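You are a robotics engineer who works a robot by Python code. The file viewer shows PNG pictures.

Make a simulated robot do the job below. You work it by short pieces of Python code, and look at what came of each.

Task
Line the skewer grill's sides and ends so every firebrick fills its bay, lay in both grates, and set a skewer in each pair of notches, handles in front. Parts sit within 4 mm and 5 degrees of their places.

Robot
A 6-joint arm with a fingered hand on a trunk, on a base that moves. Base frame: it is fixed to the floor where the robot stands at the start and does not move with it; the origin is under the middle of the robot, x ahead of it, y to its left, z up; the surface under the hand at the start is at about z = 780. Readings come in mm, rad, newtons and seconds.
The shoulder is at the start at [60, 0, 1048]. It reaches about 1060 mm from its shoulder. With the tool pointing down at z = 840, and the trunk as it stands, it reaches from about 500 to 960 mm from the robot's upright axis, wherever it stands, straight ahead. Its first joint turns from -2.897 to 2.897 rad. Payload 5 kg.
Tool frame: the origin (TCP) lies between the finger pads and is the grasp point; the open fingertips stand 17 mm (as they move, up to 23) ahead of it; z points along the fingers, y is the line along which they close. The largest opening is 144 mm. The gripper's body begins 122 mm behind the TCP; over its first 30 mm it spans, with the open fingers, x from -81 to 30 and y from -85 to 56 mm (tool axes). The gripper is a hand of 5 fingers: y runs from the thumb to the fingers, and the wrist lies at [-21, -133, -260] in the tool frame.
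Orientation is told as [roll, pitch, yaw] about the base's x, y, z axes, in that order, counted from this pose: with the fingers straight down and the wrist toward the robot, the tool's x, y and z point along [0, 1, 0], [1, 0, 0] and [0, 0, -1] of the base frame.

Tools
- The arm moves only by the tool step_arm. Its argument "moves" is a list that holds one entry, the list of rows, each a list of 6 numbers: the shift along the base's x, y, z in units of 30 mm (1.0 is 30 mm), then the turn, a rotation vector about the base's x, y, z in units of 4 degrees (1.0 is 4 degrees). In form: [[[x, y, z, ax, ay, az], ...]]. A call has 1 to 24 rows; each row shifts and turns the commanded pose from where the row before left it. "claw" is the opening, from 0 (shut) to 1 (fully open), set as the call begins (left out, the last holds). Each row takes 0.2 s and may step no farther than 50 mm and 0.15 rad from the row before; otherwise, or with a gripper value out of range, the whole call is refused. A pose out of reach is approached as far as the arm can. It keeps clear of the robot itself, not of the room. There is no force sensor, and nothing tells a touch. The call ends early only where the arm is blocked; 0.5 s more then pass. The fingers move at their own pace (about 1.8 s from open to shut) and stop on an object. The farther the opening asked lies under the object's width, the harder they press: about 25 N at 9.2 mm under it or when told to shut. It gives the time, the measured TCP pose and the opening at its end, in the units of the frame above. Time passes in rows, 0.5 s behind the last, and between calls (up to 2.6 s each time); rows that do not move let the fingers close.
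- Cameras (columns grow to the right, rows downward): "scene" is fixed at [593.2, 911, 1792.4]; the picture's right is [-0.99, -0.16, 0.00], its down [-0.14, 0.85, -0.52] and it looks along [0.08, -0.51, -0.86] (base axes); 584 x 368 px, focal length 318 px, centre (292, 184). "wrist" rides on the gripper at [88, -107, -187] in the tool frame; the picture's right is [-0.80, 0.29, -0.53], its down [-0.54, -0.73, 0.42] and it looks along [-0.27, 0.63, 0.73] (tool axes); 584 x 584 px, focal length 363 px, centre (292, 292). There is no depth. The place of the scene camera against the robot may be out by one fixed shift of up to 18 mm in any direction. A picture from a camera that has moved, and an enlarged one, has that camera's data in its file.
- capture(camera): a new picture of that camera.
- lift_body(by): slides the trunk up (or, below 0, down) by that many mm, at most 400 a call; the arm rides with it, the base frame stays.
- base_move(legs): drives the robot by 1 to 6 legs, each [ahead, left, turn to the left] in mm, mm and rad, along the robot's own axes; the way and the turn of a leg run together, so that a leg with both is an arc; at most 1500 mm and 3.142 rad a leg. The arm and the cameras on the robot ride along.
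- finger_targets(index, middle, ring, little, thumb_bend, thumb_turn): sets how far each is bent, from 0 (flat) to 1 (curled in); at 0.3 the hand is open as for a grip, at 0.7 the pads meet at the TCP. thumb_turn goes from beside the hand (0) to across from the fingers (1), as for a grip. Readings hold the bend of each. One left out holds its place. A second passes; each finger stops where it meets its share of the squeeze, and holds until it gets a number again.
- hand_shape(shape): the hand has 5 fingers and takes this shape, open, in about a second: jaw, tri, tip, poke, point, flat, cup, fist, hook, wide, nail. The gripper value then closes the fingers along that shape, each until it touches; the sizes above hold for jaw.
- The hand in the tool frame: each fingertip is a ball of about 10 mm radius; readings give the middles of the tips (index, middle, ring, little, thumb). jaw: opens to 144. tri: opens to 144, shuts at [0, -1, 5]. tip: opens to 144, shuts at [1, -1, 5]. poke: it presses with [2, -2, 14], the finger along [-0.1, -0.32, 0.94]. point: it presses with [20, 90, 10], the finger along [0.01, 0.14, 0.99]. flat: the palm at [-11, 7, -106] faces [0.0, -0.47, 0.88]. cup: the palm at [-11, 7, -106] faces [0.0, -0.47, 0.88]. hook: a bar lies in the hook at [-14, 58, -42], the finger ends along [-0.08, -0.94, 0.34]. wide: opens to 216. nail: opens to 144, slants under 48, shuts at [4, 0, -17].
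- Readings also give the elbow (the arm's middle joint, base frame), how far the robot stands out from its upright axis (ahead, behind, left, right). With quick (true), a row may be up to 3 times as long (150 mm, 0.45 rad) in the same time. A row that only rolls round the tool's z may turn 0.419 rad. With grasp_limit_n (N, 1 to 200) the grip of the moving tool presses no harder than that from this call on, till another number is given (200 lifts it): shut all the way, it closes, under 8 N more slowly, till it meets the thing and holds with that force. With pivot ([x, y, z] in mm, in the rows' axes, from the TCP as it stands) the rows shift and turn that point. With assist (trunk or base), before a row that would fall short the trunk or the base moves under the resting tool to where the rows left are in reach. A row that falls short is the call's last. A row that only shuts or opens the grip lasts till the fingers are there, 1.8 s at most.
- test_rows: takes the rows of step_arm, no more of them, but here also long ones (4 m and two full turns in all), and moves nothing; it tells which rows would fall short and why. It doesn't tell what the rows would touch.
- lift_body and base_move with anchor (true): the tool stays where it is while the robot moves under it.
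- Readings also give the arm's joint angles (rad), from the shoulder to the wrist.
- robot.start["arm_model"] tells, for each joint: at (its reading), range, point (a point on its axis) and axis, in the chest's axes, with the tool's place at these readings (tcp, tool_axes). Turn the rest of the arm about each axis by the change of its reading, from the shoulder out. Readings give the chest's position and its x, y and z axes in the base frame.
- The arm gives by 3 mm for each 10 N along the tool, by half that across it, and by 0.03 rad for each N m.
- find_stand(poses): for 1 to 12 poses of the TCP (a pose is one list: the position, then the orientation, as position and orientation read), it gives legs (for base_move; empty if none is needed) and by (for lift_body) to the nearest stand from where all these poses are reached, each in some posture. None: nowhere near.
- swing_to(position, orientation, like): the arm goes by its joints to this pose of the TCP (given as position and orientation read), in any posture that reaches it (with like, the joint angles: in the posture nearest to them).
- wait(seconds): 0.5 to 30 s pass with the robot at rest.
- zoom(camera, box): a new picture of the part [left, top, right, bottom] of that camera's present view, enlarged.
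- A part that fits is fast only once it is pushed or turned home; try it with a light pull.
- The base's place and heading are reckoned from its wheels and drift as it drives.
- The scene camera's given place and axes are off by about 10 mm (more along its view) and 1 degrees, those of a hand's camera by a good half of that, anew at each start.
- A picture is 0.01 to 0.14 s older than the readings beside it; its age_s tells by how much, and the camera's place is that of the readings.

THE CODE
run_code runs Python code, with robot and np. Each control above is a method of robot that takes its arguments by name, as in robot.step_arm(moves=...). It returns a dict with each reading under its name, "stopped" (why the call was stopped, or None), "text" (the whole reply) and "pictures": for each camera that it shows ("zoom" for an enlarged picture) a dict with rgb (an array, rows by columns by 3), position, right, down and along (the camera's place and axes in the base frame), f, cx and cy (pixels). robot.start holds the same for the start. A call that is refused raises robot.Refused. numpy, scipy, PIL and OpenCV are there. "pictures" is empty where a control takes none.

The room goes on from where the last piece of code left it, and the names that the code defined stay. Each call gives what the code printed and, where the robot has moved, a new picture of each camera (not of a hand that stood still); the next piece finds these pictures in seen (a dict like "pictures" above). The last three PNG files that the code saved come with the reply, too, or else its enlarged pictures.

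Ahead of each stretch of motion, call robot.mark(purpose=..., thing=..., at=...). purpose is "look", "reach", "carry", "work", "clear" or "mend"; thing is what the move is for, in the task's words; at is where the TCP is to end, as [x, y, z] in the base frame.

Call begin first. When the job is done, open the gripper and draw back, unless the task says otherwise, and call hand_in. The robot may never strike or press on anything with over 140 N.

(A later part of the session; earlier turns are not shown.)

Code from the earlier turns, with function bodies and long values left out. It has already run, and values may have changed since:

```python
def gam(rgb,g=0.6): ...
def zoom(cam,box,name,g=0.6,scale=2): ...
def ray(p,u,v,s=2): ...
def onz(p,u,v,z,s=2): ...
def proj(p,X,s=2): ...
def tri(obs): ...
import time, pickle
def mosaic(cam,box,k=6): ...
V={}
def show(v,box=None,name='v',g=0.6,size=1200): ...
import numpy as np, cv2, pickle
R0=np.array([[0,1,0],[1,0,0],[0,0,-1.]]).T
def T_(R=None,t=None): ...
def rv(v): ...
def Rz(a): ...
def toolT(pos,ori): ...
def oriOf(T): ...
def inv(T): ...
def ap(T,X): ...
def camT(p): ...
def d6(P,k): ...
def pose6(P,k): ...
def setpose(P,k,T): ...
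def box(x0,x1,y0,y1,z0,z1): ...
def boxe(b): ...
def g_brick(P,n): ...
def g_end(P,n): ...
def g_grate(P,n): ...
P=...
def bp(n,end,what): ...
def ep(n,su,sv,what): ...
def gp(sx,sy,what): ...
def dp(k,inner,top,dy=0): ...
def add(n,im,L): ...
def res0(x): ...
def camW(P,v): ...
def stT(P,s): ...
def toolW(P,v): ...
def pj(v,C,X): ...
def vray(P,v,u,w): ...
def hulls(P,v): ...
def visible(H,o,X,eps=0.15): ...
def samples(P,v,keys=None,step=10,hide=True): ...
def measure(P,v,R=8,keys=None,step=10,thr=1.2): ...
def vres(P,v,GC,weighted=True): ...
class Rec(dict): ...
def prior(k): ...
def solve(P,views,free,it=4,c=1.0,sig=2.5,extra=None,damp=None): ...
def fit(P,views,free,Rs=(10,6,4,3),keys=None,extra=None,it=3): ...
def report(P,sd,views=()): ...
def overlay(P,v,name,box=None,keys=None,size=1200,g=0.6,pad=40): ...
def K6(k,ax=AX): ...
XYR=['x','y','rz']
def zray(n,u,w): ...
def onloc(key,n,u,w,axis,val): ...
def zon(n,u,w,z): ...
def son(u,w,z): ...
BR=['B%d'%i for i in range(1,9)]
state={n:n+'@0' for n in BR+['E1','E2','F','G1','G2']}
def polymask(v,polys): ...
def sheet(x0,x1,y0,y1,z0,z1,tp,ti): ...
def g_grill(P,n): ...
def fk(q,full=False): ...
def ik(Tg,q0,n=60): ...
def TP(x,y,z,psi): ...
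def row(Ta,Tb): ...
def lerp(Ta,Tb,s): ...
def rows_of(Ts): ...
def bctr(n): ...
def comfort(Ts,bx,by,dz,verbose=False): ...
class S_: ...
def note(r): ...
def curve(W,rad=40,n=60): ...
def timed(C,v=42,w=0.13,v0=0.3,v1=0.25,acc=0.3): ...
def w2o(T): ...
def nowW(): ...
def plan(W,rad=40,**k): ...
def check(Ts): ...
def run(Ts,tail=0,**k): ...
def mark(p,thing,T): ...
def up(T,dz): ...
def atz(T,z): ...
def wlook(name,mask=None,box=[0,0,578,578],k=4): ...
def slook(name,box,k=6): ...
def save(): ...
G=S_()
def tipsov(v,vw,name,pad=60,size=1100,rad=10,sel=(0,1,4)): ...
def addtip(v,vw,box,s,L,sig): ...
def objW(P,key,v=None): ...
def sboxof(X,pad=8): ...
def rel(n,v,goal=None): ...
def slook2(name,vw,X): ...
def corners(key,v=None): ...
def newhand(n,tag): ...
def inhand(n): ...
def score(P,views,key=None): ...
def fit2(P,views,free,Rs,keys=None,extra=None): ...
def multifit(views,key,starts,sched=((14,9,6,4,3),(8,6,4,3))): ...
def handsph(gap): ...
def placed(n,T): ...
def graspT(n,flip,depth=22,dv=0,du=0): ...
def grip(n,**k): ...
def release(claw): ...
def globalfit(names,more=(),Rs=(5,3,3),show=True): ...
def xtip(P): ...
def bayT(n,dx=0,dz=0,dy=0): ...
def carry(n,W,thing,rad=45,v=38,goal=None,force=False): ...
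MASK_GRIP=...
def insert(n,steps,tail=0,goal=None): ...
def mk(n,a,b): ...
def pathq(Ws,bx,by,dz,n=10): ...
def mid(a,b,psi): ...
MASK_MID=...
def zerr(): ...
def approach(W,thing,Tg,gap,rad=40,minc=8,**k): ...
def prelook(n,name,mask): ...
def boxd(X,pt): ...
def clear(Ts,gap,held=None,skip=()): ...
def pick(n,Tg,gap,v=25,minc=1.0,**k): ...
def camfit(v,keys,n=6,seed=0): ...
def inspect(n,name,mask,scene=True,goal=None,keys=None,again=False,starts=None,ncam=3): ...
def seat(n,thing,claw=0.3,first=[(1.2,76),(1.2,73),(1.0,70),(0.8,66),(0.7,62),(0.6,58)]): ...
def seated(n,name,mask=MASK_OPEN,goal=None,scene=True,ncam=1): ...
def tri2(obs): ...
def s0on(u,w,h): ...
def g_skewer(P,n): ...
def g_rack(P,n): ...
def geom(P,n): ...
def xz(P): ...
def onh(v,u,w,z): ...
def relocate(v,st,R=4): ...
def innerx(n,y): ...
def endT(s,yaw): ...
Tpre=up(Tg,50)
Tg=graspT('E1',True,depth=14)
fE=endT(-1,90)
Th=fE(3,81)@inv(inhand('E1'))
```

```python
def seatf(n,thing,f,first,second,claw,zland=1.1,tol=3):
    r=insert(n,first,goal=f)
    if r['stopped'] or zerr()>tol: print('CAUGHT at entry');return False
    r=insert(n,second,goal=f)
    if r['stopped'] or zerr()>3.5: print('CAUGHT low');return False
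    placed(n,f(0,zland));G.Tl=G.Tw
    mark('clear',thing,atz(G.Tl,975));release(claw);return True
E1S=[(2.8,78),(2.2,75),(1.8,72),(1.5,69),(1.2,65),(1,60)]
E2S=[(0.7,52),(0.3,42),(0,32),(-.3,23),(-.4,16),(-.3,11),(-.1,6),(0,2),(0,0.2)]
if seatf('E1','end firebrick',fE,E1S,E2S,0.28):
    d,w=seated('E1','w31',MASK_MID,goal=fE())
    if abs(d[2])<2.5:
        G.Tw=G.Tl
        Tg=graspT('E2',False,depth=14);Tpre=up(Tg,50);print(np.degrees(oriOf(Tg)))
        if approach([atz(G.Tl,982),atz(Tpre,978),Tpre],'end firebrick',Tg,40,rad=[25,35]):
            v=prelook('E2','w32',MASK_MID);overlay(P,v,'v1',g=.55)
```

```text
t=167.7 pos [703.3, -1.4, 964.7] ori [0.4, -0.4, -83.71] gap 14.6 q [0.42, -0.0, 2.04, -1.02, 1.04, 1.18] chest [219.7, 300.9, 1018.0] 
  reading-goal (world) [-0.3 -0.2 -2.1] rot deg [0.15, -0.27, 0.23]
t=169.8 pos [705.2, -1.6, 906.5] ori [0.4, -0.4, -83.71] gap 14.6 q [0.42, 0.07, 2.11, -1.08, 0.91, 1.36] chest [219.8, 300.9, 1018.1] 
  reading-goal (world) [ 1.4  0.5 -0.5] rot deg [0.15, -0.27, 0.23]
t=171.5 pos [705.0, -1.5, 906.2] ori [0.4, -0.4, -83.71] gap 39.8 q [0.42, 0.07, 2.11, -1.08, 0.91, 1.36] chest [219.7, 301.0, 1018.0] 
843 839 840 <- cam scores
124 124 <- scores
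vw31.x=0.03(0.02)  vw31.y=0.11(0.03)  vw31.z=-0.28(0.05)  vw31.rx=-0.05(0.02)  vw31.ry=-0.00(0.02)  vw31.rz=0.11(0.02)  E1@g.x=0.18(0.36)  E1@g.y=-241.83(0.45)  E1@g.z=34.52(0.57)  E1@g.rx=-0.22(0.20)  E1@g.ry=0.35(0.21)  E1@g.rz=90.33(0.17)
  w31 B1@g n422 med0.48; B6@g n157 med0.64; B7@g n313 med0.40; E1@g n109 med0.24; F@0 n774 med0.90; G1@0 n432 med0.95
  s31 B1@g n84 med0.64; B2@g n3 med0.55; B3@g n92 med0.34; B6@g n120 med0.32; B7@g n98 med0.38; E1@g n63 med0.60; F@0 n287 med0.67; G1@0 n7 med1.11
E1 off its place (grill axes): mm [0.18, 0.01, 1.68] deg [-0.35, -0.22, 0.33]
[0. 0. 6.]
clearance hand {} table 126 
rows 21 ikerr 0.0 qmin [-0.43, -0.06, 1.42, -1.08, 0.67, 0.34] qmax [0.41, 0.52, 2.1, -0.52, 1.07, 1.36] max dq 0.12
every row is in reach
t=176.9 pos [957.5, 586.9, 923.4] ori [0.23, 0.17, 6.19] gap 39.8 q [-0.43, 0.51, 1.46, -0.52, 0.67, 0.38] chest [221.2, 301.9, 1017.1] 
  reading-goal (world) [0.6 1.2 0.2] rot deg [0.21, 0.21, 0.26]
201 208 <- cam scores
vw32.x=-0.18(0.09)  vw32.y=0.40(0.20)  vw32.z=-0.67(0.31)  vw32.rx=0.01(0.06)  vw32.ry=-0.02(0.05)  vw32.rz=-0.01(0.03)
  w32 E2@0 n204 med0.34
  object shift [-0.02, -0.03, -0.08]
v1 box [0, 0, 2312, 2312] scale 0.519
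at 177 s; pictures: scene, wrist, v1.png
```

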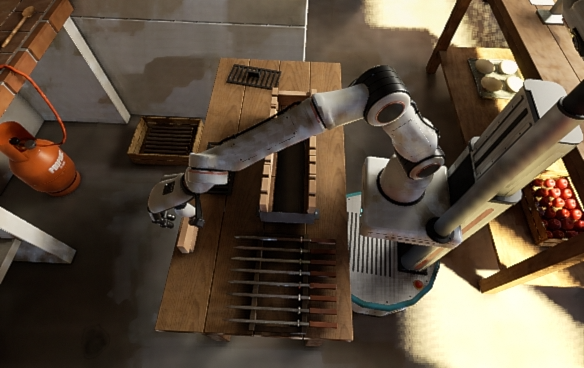

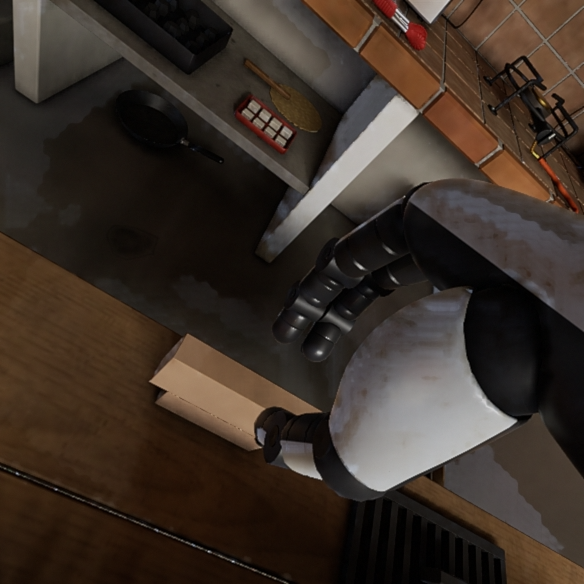

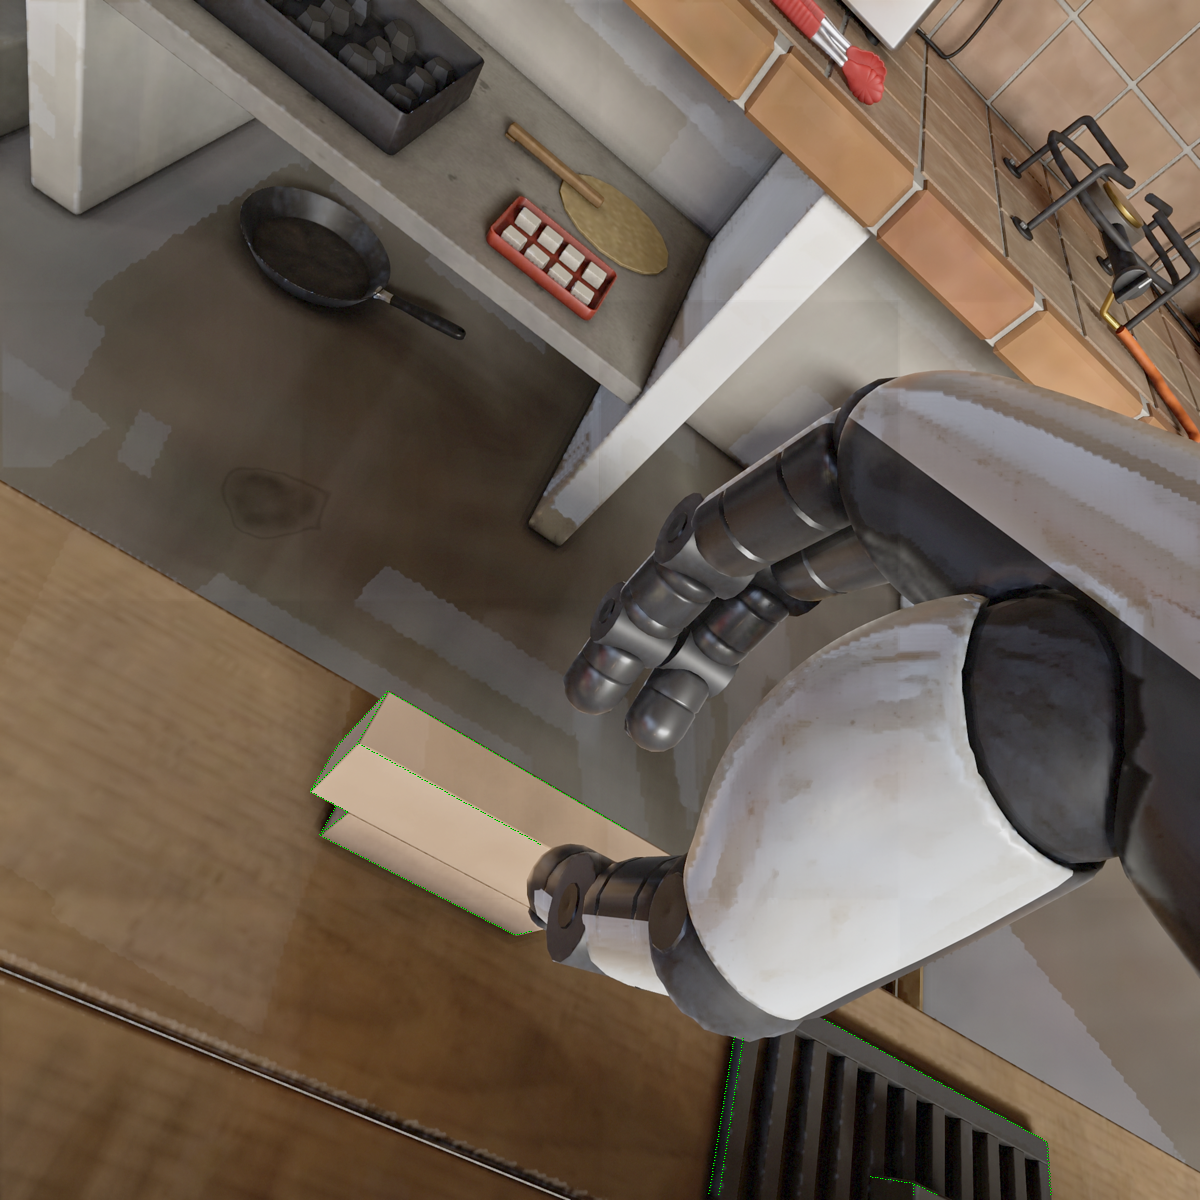

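```python
Tg=graspT('E2',False,depth=14);print(Tg[:3,3],G.Tw[:3,3])
pick('E2',Tg,40)
fE=endT(1,90)
Th=fE(3,81)@inv(inhand('E2'));print(Th[:3,3],np.degrees(oriOf(Th)))
if carry('E2',[atz(Tg,945),TP(800,540,1040,60),atz(Th,1040),Th],'end firebrick',rad=[50,50,18],v=36,goal=fE()):
    inspect('E2','w33',MASK_GRIP,goal=fE())
    overlay(P,V['w33'],'v1',g=.5,box=[0,600,2312,2312]);overlay(P,V['s33'],'v2',g=.55)
```

```text
[955.9 585.1 873. ] [954.1 585.  924.6]
clearance hand {'E2': 10.1} table 76 
t=178.4 pos [959.0, 585.1, 870.3] ori [-0.17, 0.0, 6.07] gap 39.8 q [-0.43, 0.57, 1.51, -0.57, 0.56, 0.5] chest [221.3, 302.0, 1017.1] 
  reading-goal (world) [ 2.1 -0.6 -2.9] rot deg [-0.17, -0.01, 0.23]
[[11.7, 30.0, 6.5], [-12.9, 29.9, 5.6], [-35.3, -10.4, -78.6], [-52.0, -11.7, -88.6], [0.0, -32.0, 3.8]]
t=179.9 pos [959.2, 584.6, 870.8] ori [-0.17, 0.0, 5.96] gap 13.0 q [-0.43, 0.57, 1.51, -0.57, 0.56, 0.5] chest [221.3, 301.9, 1017.1] 
[[13.4, 15.1, 5.9], [-12.7, 15.0, 4.9], [-34.5, -9.7, -82.5], [-51.5, -10.0, -91.5], [0.1, -21.8, 3.7]] [0.66, 0.67, 0.97, 0.98, 0.65, 1.0]
[652.2 474.9 986.9] [ 0.  0. 96.]
clearance hand {} table 107 load {'B5': 7.5, 'B8': 7.3, 'F': 11.5}
rows 18 ikerr 0.0 qmin [-0.43, -0.09, 1.48, -0.57, 0.56, -2.25] qmax [-0.11, 0.56, 2.04, 0.3, 1.58, 0.5] max dq 0.26
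every row is in reach
t=183.9 pos [654.4, 475.0, 986.0] ori [-0.17, -0.17, 95.97] gap 10.5 q [-0.1, -0.06, 2.04, 0.26, 1.48, -2.26] chest [219.8, 301.4, 1018.8] 
  reading-goal (world) [ 1.5 -1.  -1. ] rot deg [0.19, -0.14, 0.13]
[[14.0, 14.2, 6.1], [-12.7, 15.0, 4.9], [-36.4, -5.6, -93.4], [-52.2, -7.0, -99.4], [0.3, -19.5, 3.8]]
1540 1516 1515 1514 937 <- cam scores
170 172 171 137 139 172 137 172 <- scores
vw33.x=-0.47(0.05)  vw33.y=0.52(0.04)  vw33.z=1.14(0.08)  vw33.rx=0.02(0.01)  vw33.ry=0.26(0.02)  vw33.rz=0.06(0.01)  E2@h33.x=-2.81(0.10)  E2@h33.y=0.38(0.18)  E2@h33.z=-89.43(0.24)  E2@h33.rx=-0.18(0.11)  E2@h33.ry=0.89(0.07)  E2@h33.rz=2.10(0.11)
  w33 B4@g n103 med0.68; B5@g n231 med0.88; B8@g n447 med1.18; E2@h33 n206 med0.41; F@0 n1193 med0.65; S0@0 n125 med1.03; S1@0 n156 med0.78; S2@0 n224 med0.62; S3@0 n207 med0.56; S4@0 n210 med0.55; S5@0 n208 med0.53; S6@0 n202 med0.62; S7@0 n203 med0.37; R@0 n87 med0.27
  s33 B4@g n18 med0.40; B5@g n58 med1.04; B8@g n83 med0.45; E2@h33 n82 med0.54; F@0 n193 med0.63; S0@0 n39 med0.25; R@0 n19 med0.65
E2 off its place (grill axes): mm [-0.9, -8.31, 81.06] deg [-0.83, -0.01, 2.06]
v1 box [0, 600, 2312, 2312] scale 0.519
v2 box [0, 0, 588, 372] scale 2.041
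at 184 s; pictures: scene, wrist, v1.png, v2.png
```

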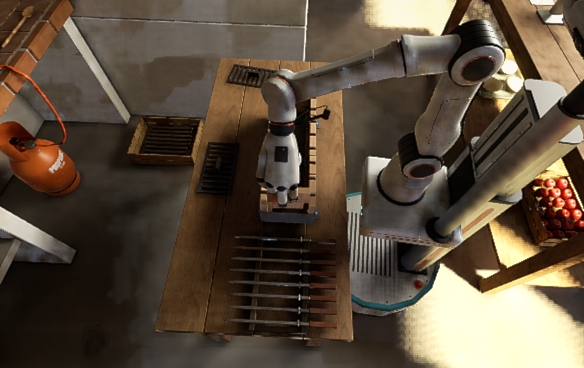

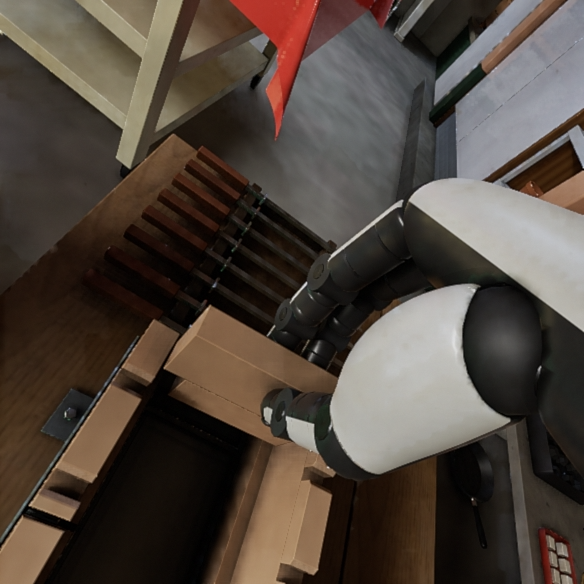

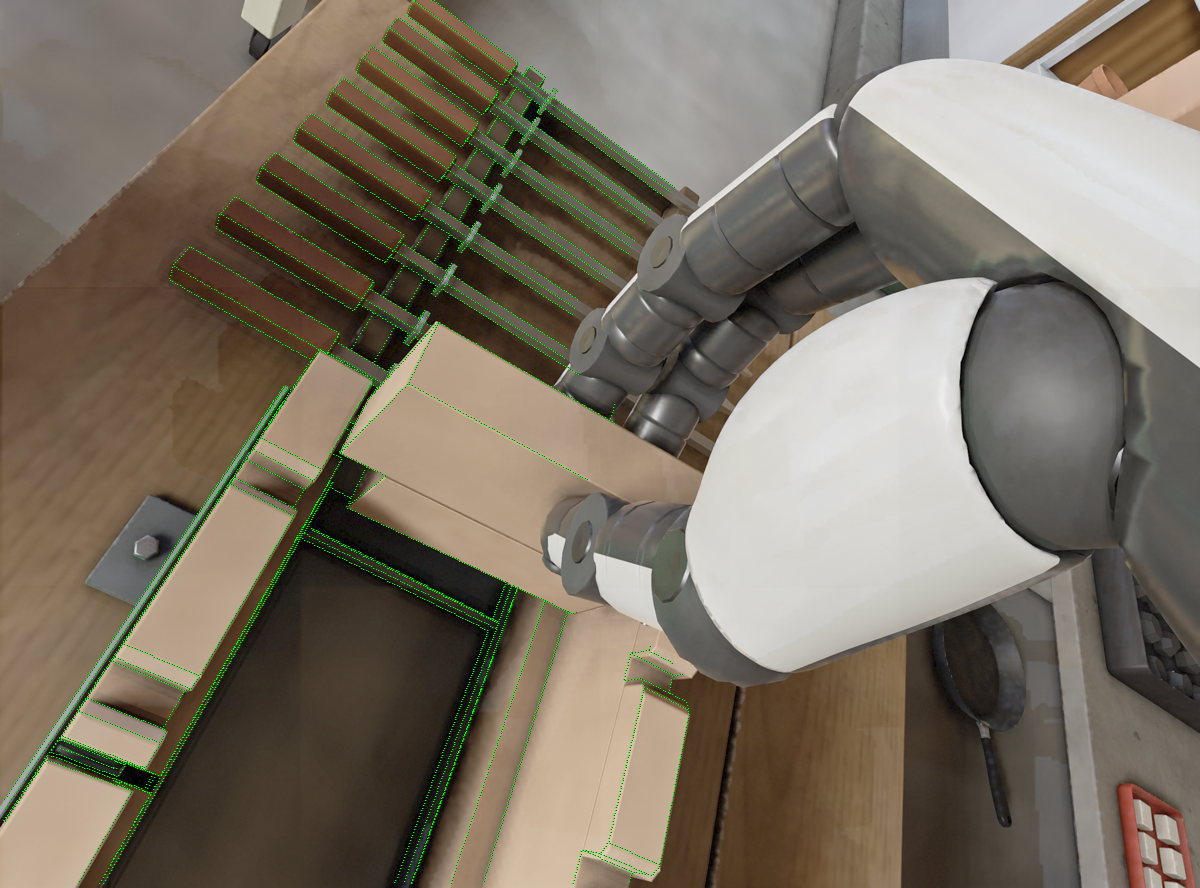

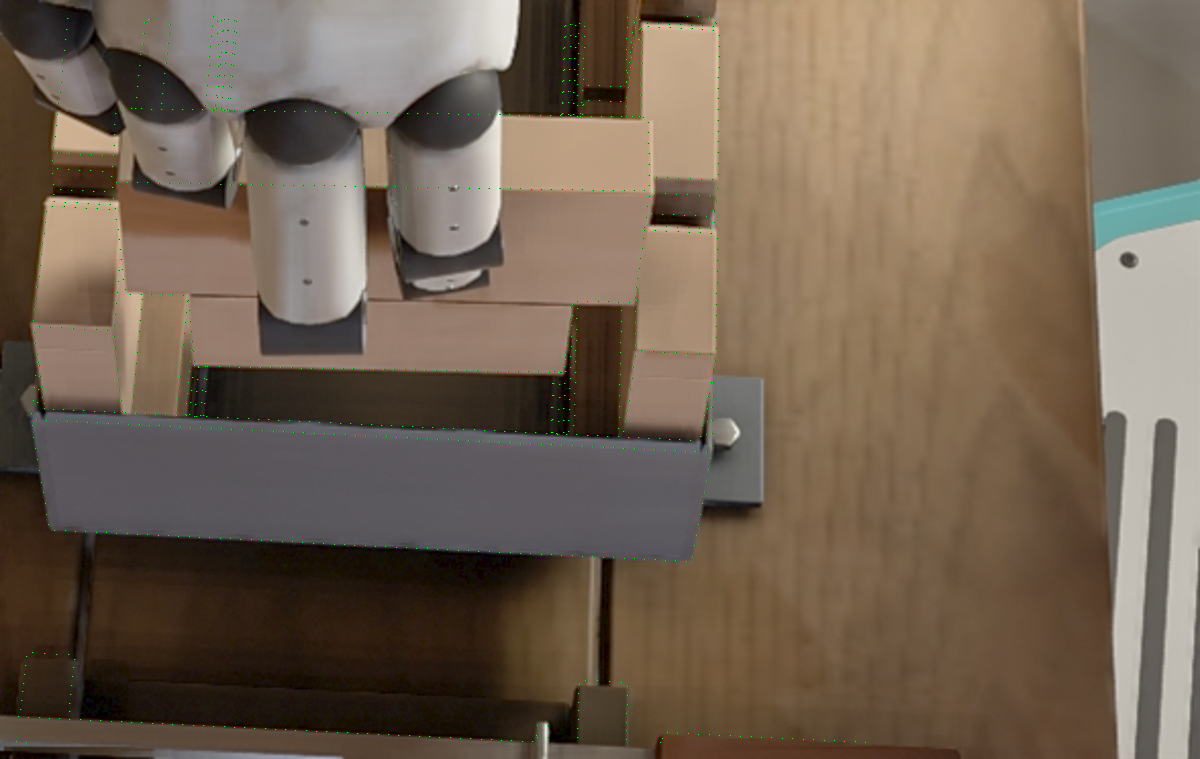

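```python
if seatf('E2','end firebrick',fE,[(6,80),(4.5,78),(3.2,75.5),(2.2,72.5),(1.6,69),(1.2,65),(1,60)],E2S,0.22):
    d,w=seated('E2','w34',MASK_MID,goal=fE())
    overlay(P,V['s34'],'v2',g=.55)
    show(V['w27'],box=(150,650,1100,1350),name='v1',g=.45)
```

```text
t=185.8 pos [655.3, 480.8, 964.8] ori [0.11, -0.92, 93.79] gap 10.5 q [-0.11, -0.04, 2.08, 0.33, 1.4, -2.24] chest [219.8, 301.4, 1018.8] 
  reading-goal (world) [ 1.5  1.7 -0.1] rot deg [0.04, -0.08, 0.05]
t=187.8 pos [654.9, 483.5, 905.2] ori [0.11, -0.8, 93.79] gap 10.8 q [-0.11, 0.04, 2.16, 0.43, 1.26, -2.3] chest [219.8, 301.4, 1018.9] 
  reading-goal (world) [0.9 3.4 0.1] rot deg [-0.07, -0.09, 0.05]
t=189.5 pos [655.3, 482.9, 904.1] ori [0.11, -0.8, 93.79] gap 29.3 q [-0.11, 0.04, 2.16, 0.43, 1.25, -2.3] chest [219.7, 301.3, 1018.8] 
1080 1282 1210 <- cam scores
112 112 <- scores
vw34.x=0.45(0.02)  vw34.y=1.54(0.04)  vw34.z=-0.02(0.05)  vw34.rx=-0.04(0.01)  vw34.ry=0.11(0.02)  vw34.rz=0.15(0.01)  E2@g.x=0.78(0.31)  E2@g.y=245.19(0.16)  E2@g.z=34.33(0.31)  E2@g.rx=-0.25(0.23)  E2@g.ry=-2.05(0.08)  E2@g.rz=89.55(0.17)
  w34 B4@g n43 med2.06; B5@g n148 med0.98; B8@g n548 med2.02; E2@g n152 med0.53; F@0 n874 med1.09; S0@0 n112 med2.35; S1@0 n235 med0.74; S2@0 n230 med0.65; S3@0 n220 med0.60; S4@0 n219 med0.79; S5@0 n224 med0.92; S6@0 n231 med0.84; S7@0 n237 med0.57; R@0 n85 med0.32
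  s34 B5@g n25 med0.59; B8@g n51 med0.34; E2@g n48 med0.75; F@0 n139 med0.71; S0@0 n145 med0.38; S1@0 n131 med0.23; R@0 n34 med0.72
E2 off its place (grill axes): mm [0.78, 3.36, 1.49] deg [2.04, -0.26, -0.45]
v2 box [0, 0, 588, 372] scale 2.041
v1 scale 1.263157894736842
at 190 s; pictures: scene, wrist, v2.png, v1.png
```

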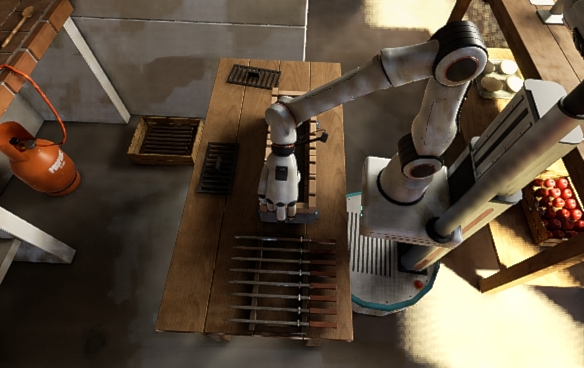

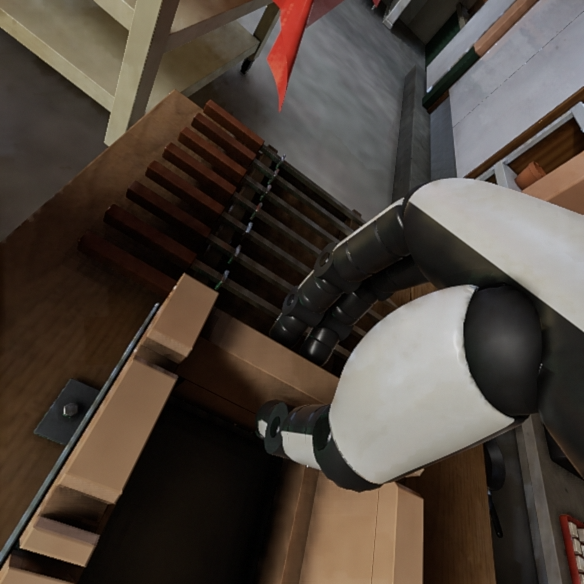

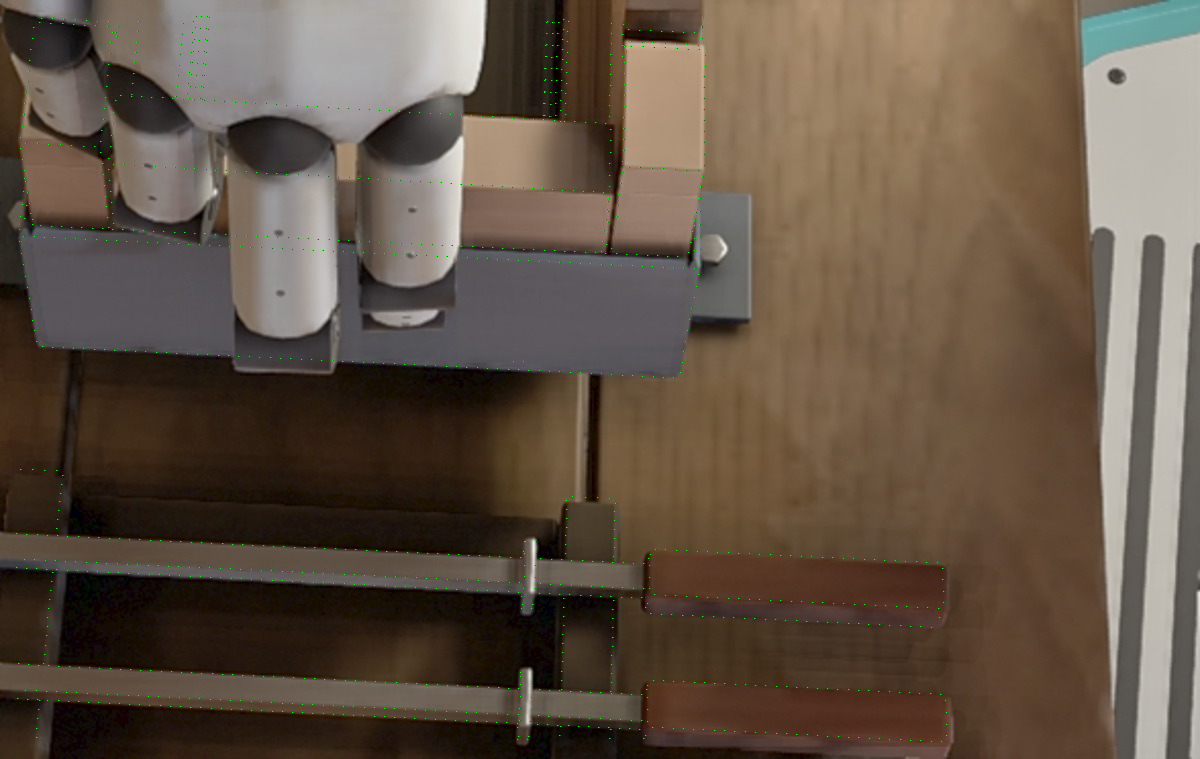

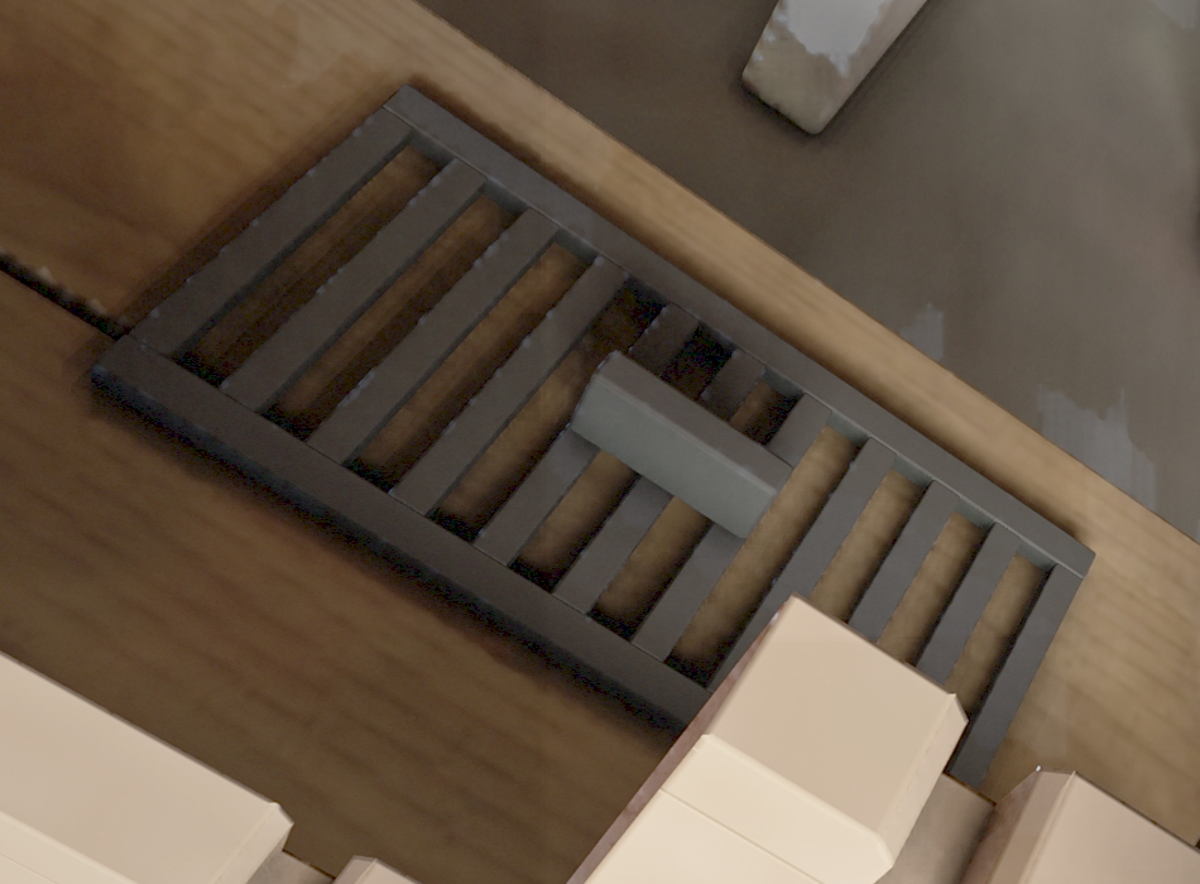

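```python
lib9=r'''
def g_grate(P,n):
    W,L,h,hl,ht,hh,bw,sw=[P[k] for k in('rW','rL','rH','rhl','rht','rhh','rbw','rsw')]
    a=box(-W/2,W/2,-L/2,L/2,0,h);b=box(-ht/2,ht/2,-hl/2,hl/2,h,hh)
    E=boxe(a)+[e for i,e in enumerate(boxe(b)) if i not in(4,6,8,10)]
    p=(L-bw)/10;x=W/2-sw
    for i in range(10):
        y0=-L/2+bw+i*p;y1=y0+p-bw
        E+=[[(-x,y0,h),(x,y0,h)],[(-x,y1,h),(x,y1,h)],[(-x,y0,h),(-x,y1,h)],[(x,y0,h),(x,y1,h)]]
    return [a,b],np.array(E,float)
'''
open('lib9.py','w').write(lib9);exec(lib9);P.update(rbw=10,rsw=10)
P.update({'E2@g.y':241.8,'E2@g.ry':0.,'E2@g.rx':0.,'E2@g.z':34.1})
GV=[V[k] for k in('s0','w0','w6','w13','w26','w27','w28','w30','w31','w10')]
sd=fit2(P,GV,['rW','rL','rH','rhl','rht','rhh','rbw','rsw']+K6('G1@0',XYR)+K6('G2@0',XYR),(6,4,3,3),keys=['G1@0','G2@0']);report(P,sd,GV)
for n in BR:
    T=pose6(P,state[n]);L=P[n+'.L']/2
    print(n,[np.round(ap(T,[P['T'],s*L,z])[:2],1).tolist() for z in(113,40) for s in(-1,1)])
def graspG(n,flip): return objW(P,state[n])@T_(Rz(np.pi if flip else 0)@R0,[0,0,26.5])@T_(None,[0.4,0.5,0])
G.Tw=G.Tl
Tg=graspG('G2',False);Tpre=up(Tg,45);print(Tg[:3,3],np.degrees(oriOf(Tg)))
Ts=plan([atz(G.Tl,975),TP(860,350,975,35),atz(Tpre,900),Tpre],rad=[25,60,30]);clear(Ts[3:],32);check(Ts+[Tg])
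```

```text
rW=123.09(0.07)  rL=228.28(0.05)  rH=6.28(0.03)  rhl=53.27(0.20)  rht=10.03(0.14)  rhh=32.37(0.08)  rbw=9.47(0.03)  rsw=11.20(0.06)  G1@0.x=915.99(0.02)  G1@0.y=-212.11(0.05)  G1@0.rz=86.85(0.02)  G2@0.x=944.23(0.05)  G2@0.y=294.55(0.02)  G2@0.rz=5.80(0.03)
  s0 G1@0 n179 med0.34; G2@0 n485 med0.28
  w0 G1@0 n533 med0.62; G2@0 n436 med0.59
  w6 G1@0 n807 med0.38
  w13 G1@0 n586 med0.39
  w26 G2@0 n359 med1.10
  w27 G1@0 n409 med0.32; G2@0 n716 med0.41
  w28 G1@0 n432 med0.58; G2@0 n917 med0.86
  w30 G1@0 n932 med1.01
  w31 G1@0 n987 med0.30
  w10 G2@0 n616 med0.53
B1 [[64.0, -166.7], [64.7, -251.5], [63.8, -166.6], [64.6, -251.4]]
B2 [[63.4, 102.7], [63.1, 2.5], [63.5, 102.6], [63.2, 2.4]]
B3 [[-65.4, -116.8], [-63.9, 58.4], [-65.1, -116.8], [-63.6, 58.4]]
B4 [[-64.6, 61.9], [-65.2, 132.1], [-64.4, 61.8], [-65.0, 132.0]]
B5 [[64.5, 252.9], [63.6, 108.1], [64.9, 252.4], [64.1, 107.6]]
B6 [[-65.0, -251.6], [-63.7, -122.0], [-64.8, -251.4], [-63.4, -121.8]]
B7 [[63.8, -2.8], [64.5, -162.4], [63.3, -2.8], [64.0, -162.4]]
B8 [[-65.1, 136.7], [-65.1, 251.6], [-65.1, 136.8], [-65.1, 251.7]]
[944.7 295.  808.9] [0.  0.  5.8]
clearance hand {} table 56 
rows 18 ikerr 0.0 qmin [-0.11, -0.04, 1.75, 0.19, 0.27, -2.31] qmax [0.09, 0.5, 2.16, 0.43, 1.4, -0.54] max dq 0.22
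every row is in reach
at 190 s; pictures: scene, wrist
```

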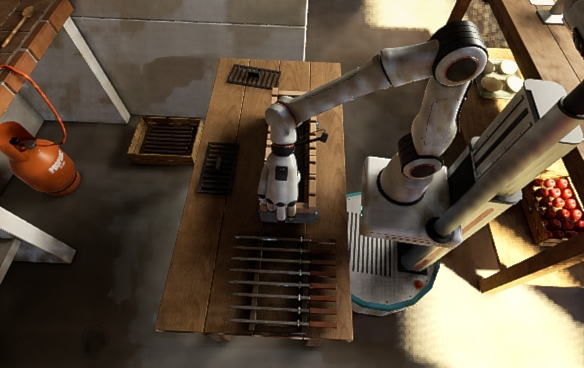

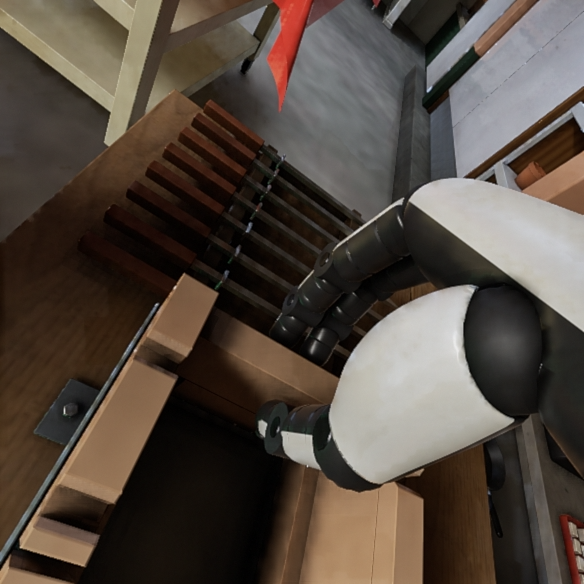

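```python
MASK_NAR=[[(264,330),(279,292),(322,236),(385,205),(420,178),(584,178),(584,425),(520,425),(400,486),(370,498),(330,488),(262,456),(252,412),(272,393),(326,398),(338,370),(305,370)]]
if approach([atz(G.Tl,975),TP(860,350,975,35),atz(Tpre,900),Tpre],'grate',Tg,30,rad=[25,60,30]):
    v=prelook('G2','w35',MASK_NAR);overlay(P,v,'v1',g=.45)
```

```text
clearance hand {} table 56 
rows 17 ikerr 0.0 qmin [-0.11, -0.04, 1.75, 0.19, 0.37, -2.31] qmax [0.09, 0.43, 2.16, 0.43, 1.4, -0.54] max dq 0.22
every row is in reach
t=194.2 pos [945.7, 298.8, 853.8] ori [-0.34, -0.17, 5.84] gap 29.3 q [0.07, 0.42, 1.78, 0.24, 0.36, -0.54] chest [220.3, 300.5, 1018.2] 
  reading-goal (world) [ 0.6  3.2 -0.3] rot deg [-0.33, -0.2, 0.16]
401 402 <- cam scores
vw35.x=-0.22(0.08)  vw35.y=-0.27(0.09)  vw35.z=0.68(0.10)  vw35.rx=0.12(0.08)  vw35.ry=-0.17(0.07)  vw35.rz=-0.02(0.03)
  w35 G2@0 n1231 med1.13
  object shift [-0.01, 0.0, np.float64(-0.01)]
v1 box [0, 0, 2312, 2312] scale 0.519
at 194 s; pictures: scene, wrist, v1.png
```

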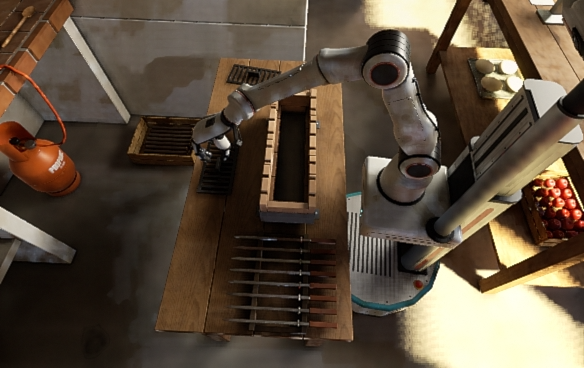

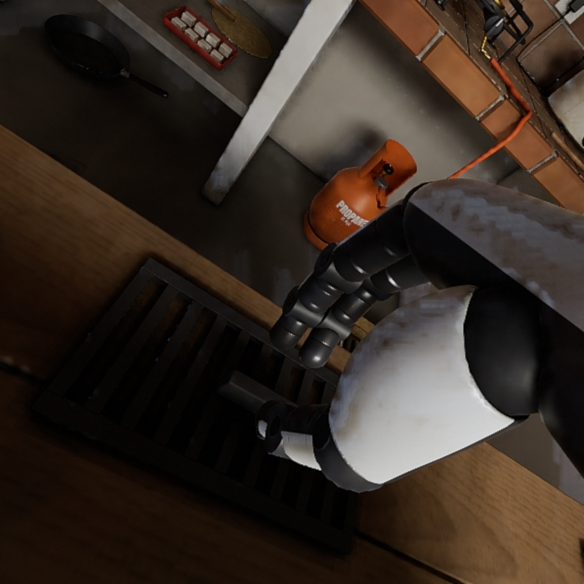

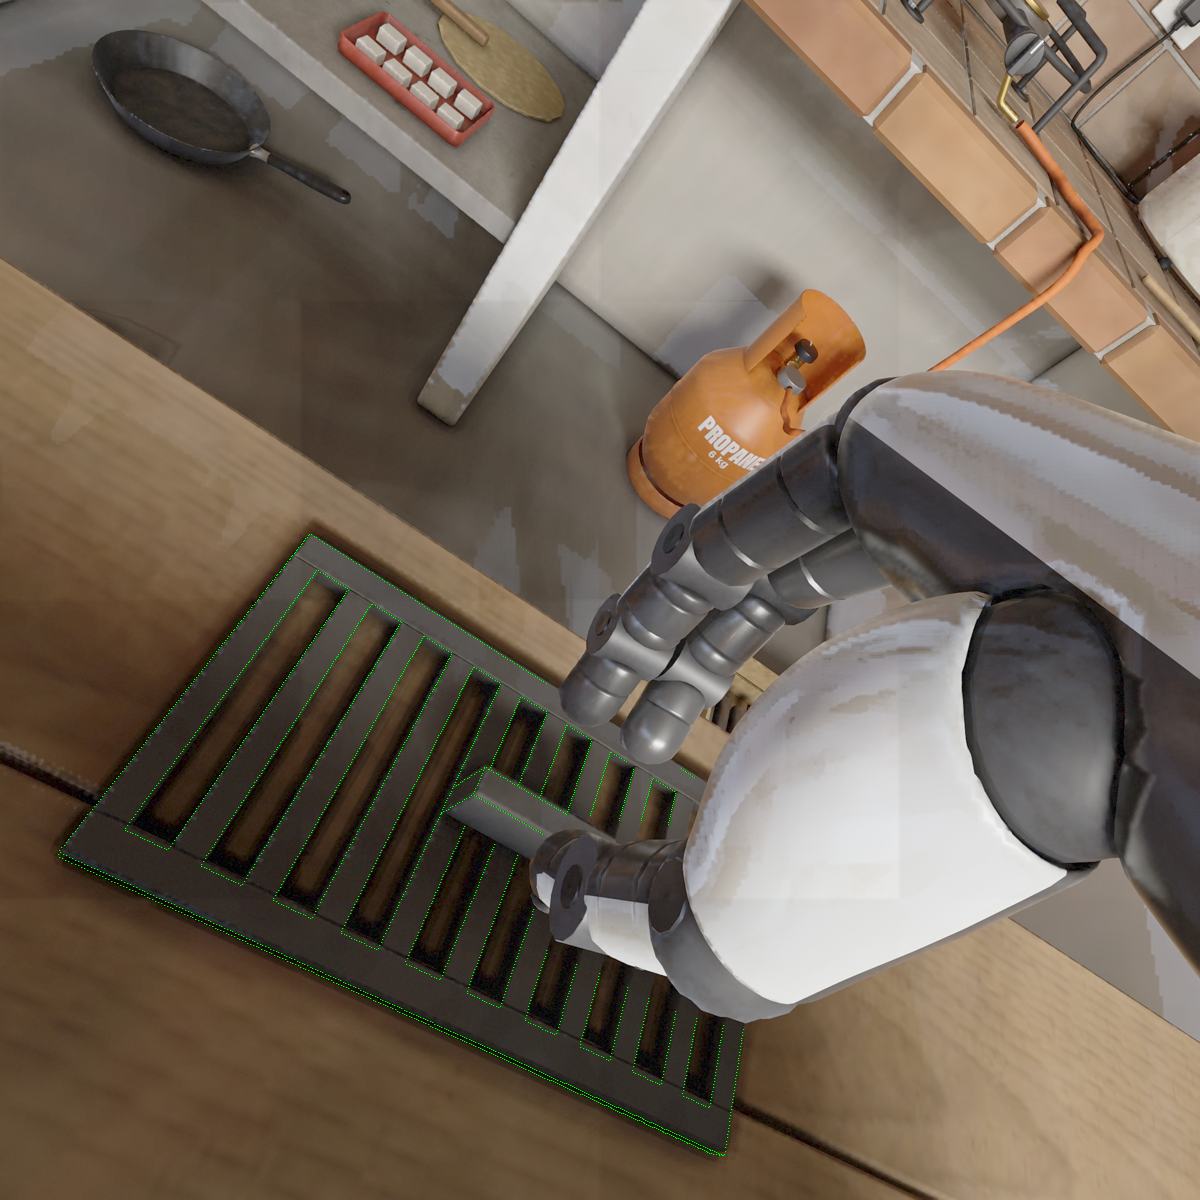

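```python
overlay(P,v,'v1',g=.33,box=[80,1250,900,2000]);overlay(P,v,'v2',g=.4,box=[500,1000,1200,1700])
```

```text
v1 box [80, 1250, 900, 2000] scale 1.463
v2 box [500, 1000, 1200, 1700] scale 1.714
at 194 s; pictures: v1.png, v2.png
```

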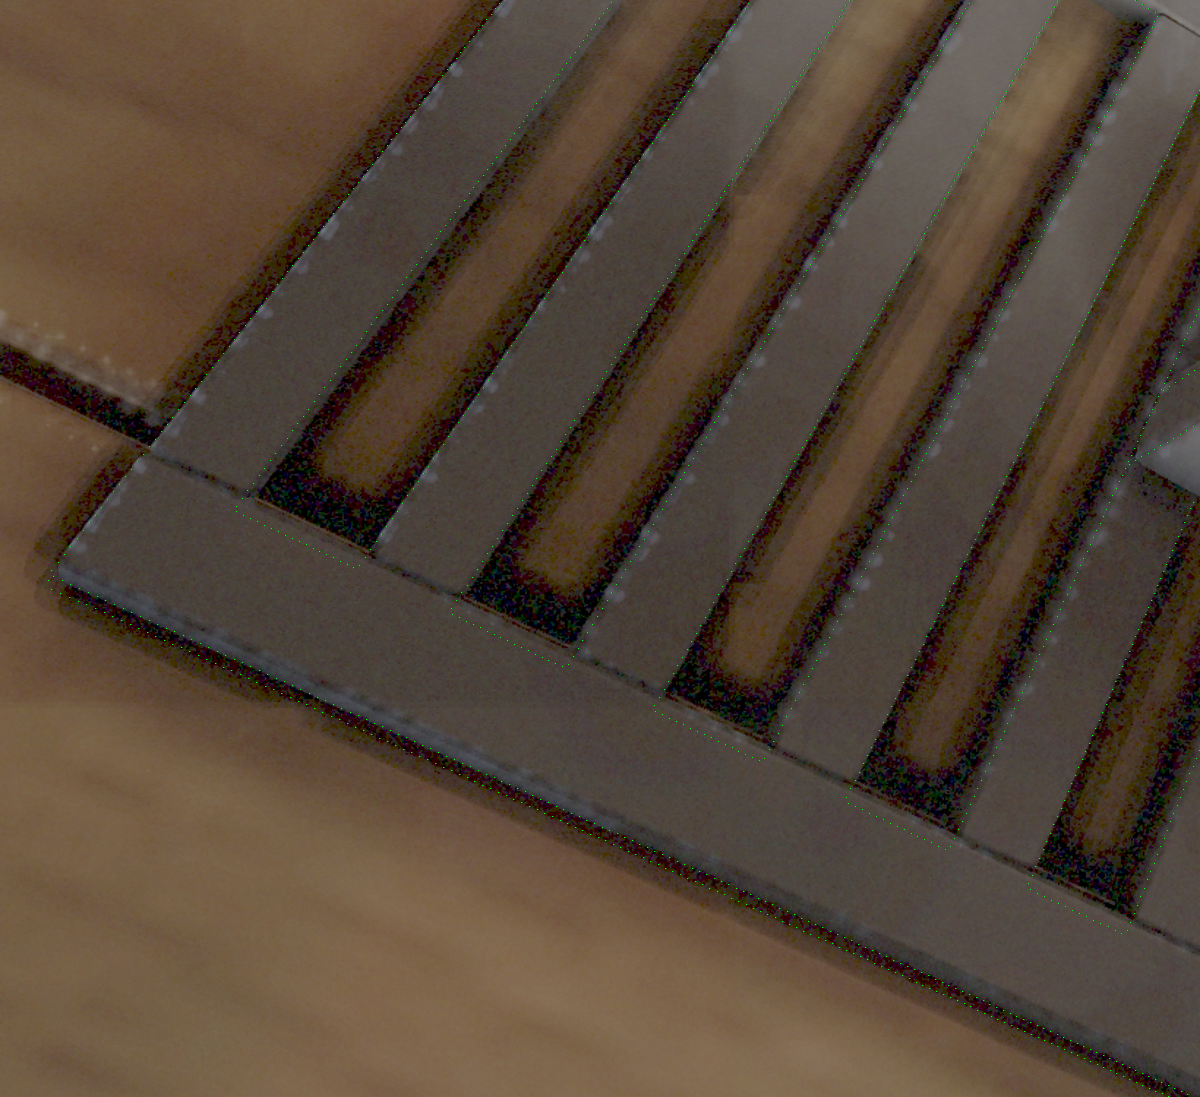

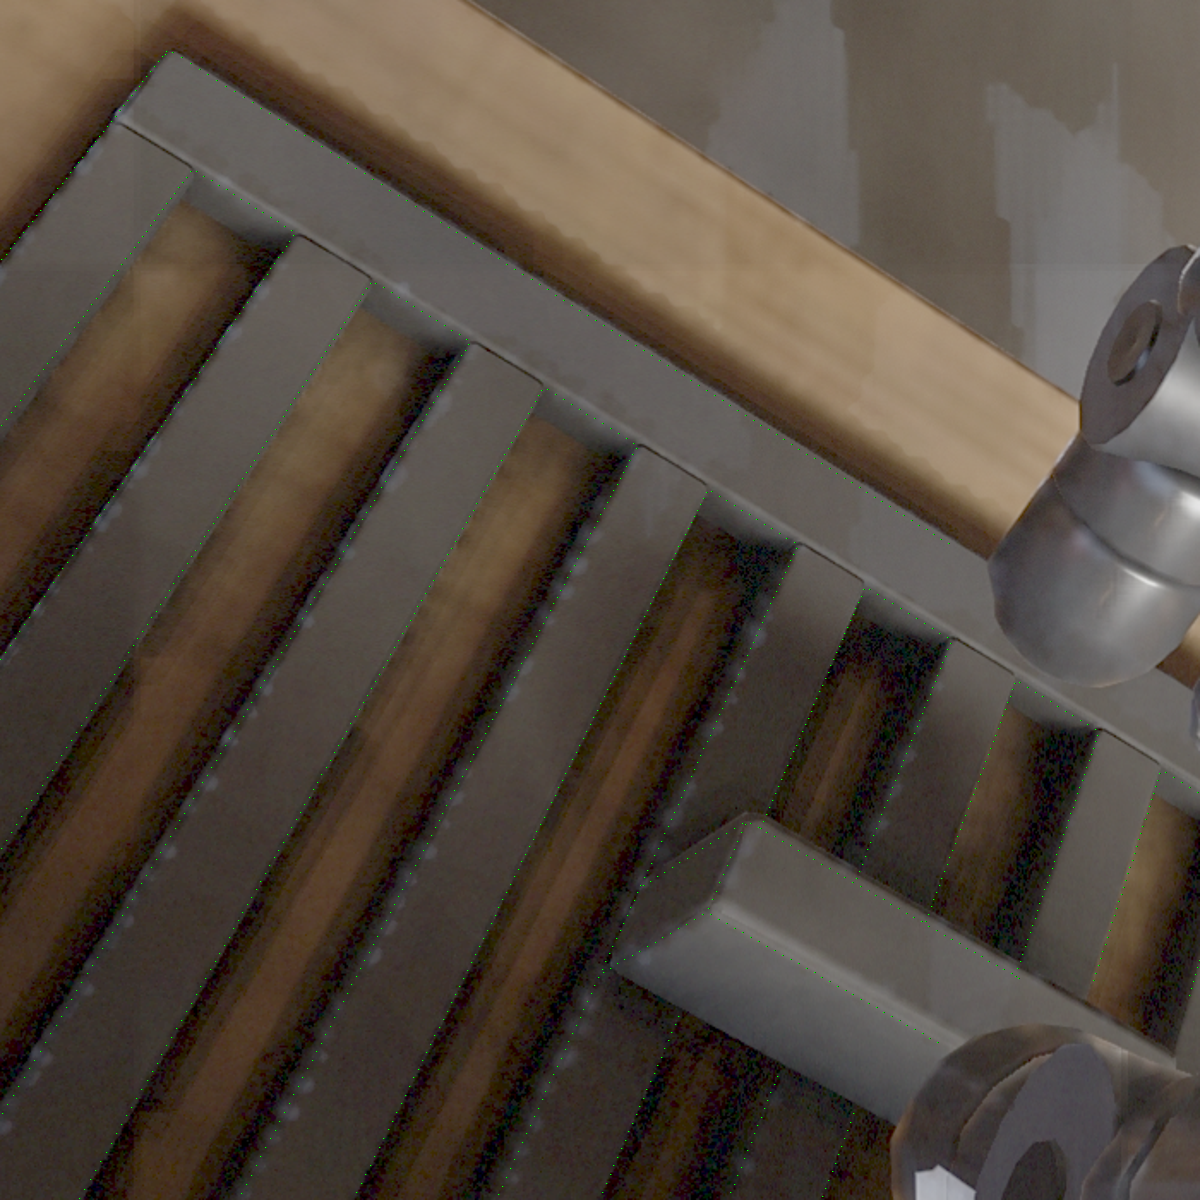

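```python
GV2=GV+[v];best=None
for init in[dict(rW=122.4,rsw=12,rbw=10,rH=6.5),dict(rW=123,rsw=12,rbw=10,rH=6),dict(rW=122,rsw=12,rbw=10,rH=7),dict(rW=123.5,rsw=12,rbw=10,rH=8)]:
    Q=dict(P);Q.update(init)
    fit2(Q,[v],K6('vw35'),(10,6,4),keys=['G2@0'])
    sd=fit2(Q,GV2,['rW','rL','rH','rhl','rht','rhh','rbw','rsw']+K6('G1@0',XYR)+K6('G2@0',XYR)+K6('vw35'),(5,4,3,3),keys=['G1@0','G2@0'])
    s=sum(score(Q,[x],k) for x in GV2 for k in('G1@0','G2@0'));print(round(s),{k:round(Q[k],2) for k in['rW','rL','rH','rhl','rht','rhh','rbw','rsw','G2@0.x','G2@0.y']})
    if best is None or s>best[0]: best=(s,Q)
P.update(best[1]);[measure(P,x,3,['G1@0','G2@0']) for x in GV2];report(P,sd,GV2)
overlay(P,v,'v1',g=.33,box=[80,1250,900,2000]);overlay(P,V['w31'],'v2',g=.45,keys=['G1@0'])
```

```text
5485 {'rW': 123.1, 'rL': 228.31, 'rH': 6.29, 'rhl': 53.56, 'rht': 10.11, 'rhh': 32.39, 'rbw': 9.55, 'rsw': 11.27, 'G2@0.x': 944.2, 'G2@0.y': 294.59}
5442 {'rW': 123.11, 'rL': 228.29, 'rH': 6.3, 'rhl': 53.49, 'rht': 9.96, 'rhh': 32.4, 'rbw': 9.55, 'rsw': 11.25, 'G2@0.x': 944.2, 'G2@0.y': 294.58}
5513 {'rW': 123.05, 'rL': 228.33, 'rH': 6.28, 'rhl': 53.55, 'rht': 10.0, 'rhh': 32.36, 'rbw': 9.54, 'rsw': 11.29, 'G2@0.x': 944.22, 'G2@0.y': 294.58}
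5376 {'rW': 123.17, 'rL': 228.16, 'rH': 6.34, 'rhl': 53.25, 'rht': 10.16, 'rhh': 32.4, 'rbw': 9.27, 'rsw': 11.17, 'G2@0.x': 944.23, 'G2@0.y': 294.57}
rW=123.05(0.06)  rL=228.33(0.05)  rH=6.28(0.03)  rhl=53.55(0.18)  rht=10.00(0.12)  rhh=32.36(0.08)  rbw=9.54(0.03)  rsw=11.29(0.05)  G1@0.x=915.98(0.02)  G1@0.y=-212.10(0.05)  G1@0.rz=86.85(0.02)  G2@0.x=944.22(0.05)  G2@0.y=294.58(0.02)  G2@0.rz=5.75(0.03)  vw35.x=-0.39(0.09)  vw35.y=-1.38(0.10)  vw35.z=0.26(0.11)  vw35.rx=0.08(0.08)  vw35.ry=0.01(0.07)  vw35.rz=0.04(0.04)
  s0 G1@0 n178 med0.32; G2@0 n484 med0.28
  w0 G1@0 n530 med0.60; G2@0 n436 med0.64
  w6 G1@0 n806 med0.39
  w13 G1@0 n587 med0.43
  w26 G2@0 n356 med1.37
  w27 G1@0 n406 med0.31; G2@0 n709 med0.42
  w28 G1@0 n435 med0.58; G2@0 n903 med0.77
  w30 G1@0 n930 med1.03
  w31 G1@0 n984 med0.33
  w10 G2@0 n614 med0.54
  w35 G2@0 n1261 med0.91
v1 box [80, 1250, 900, 2000] scale 1.463
v2 box [15, 175, 1075, 1014] scale 1.132
at 194 s; pictures: v1.png, v2.png
```

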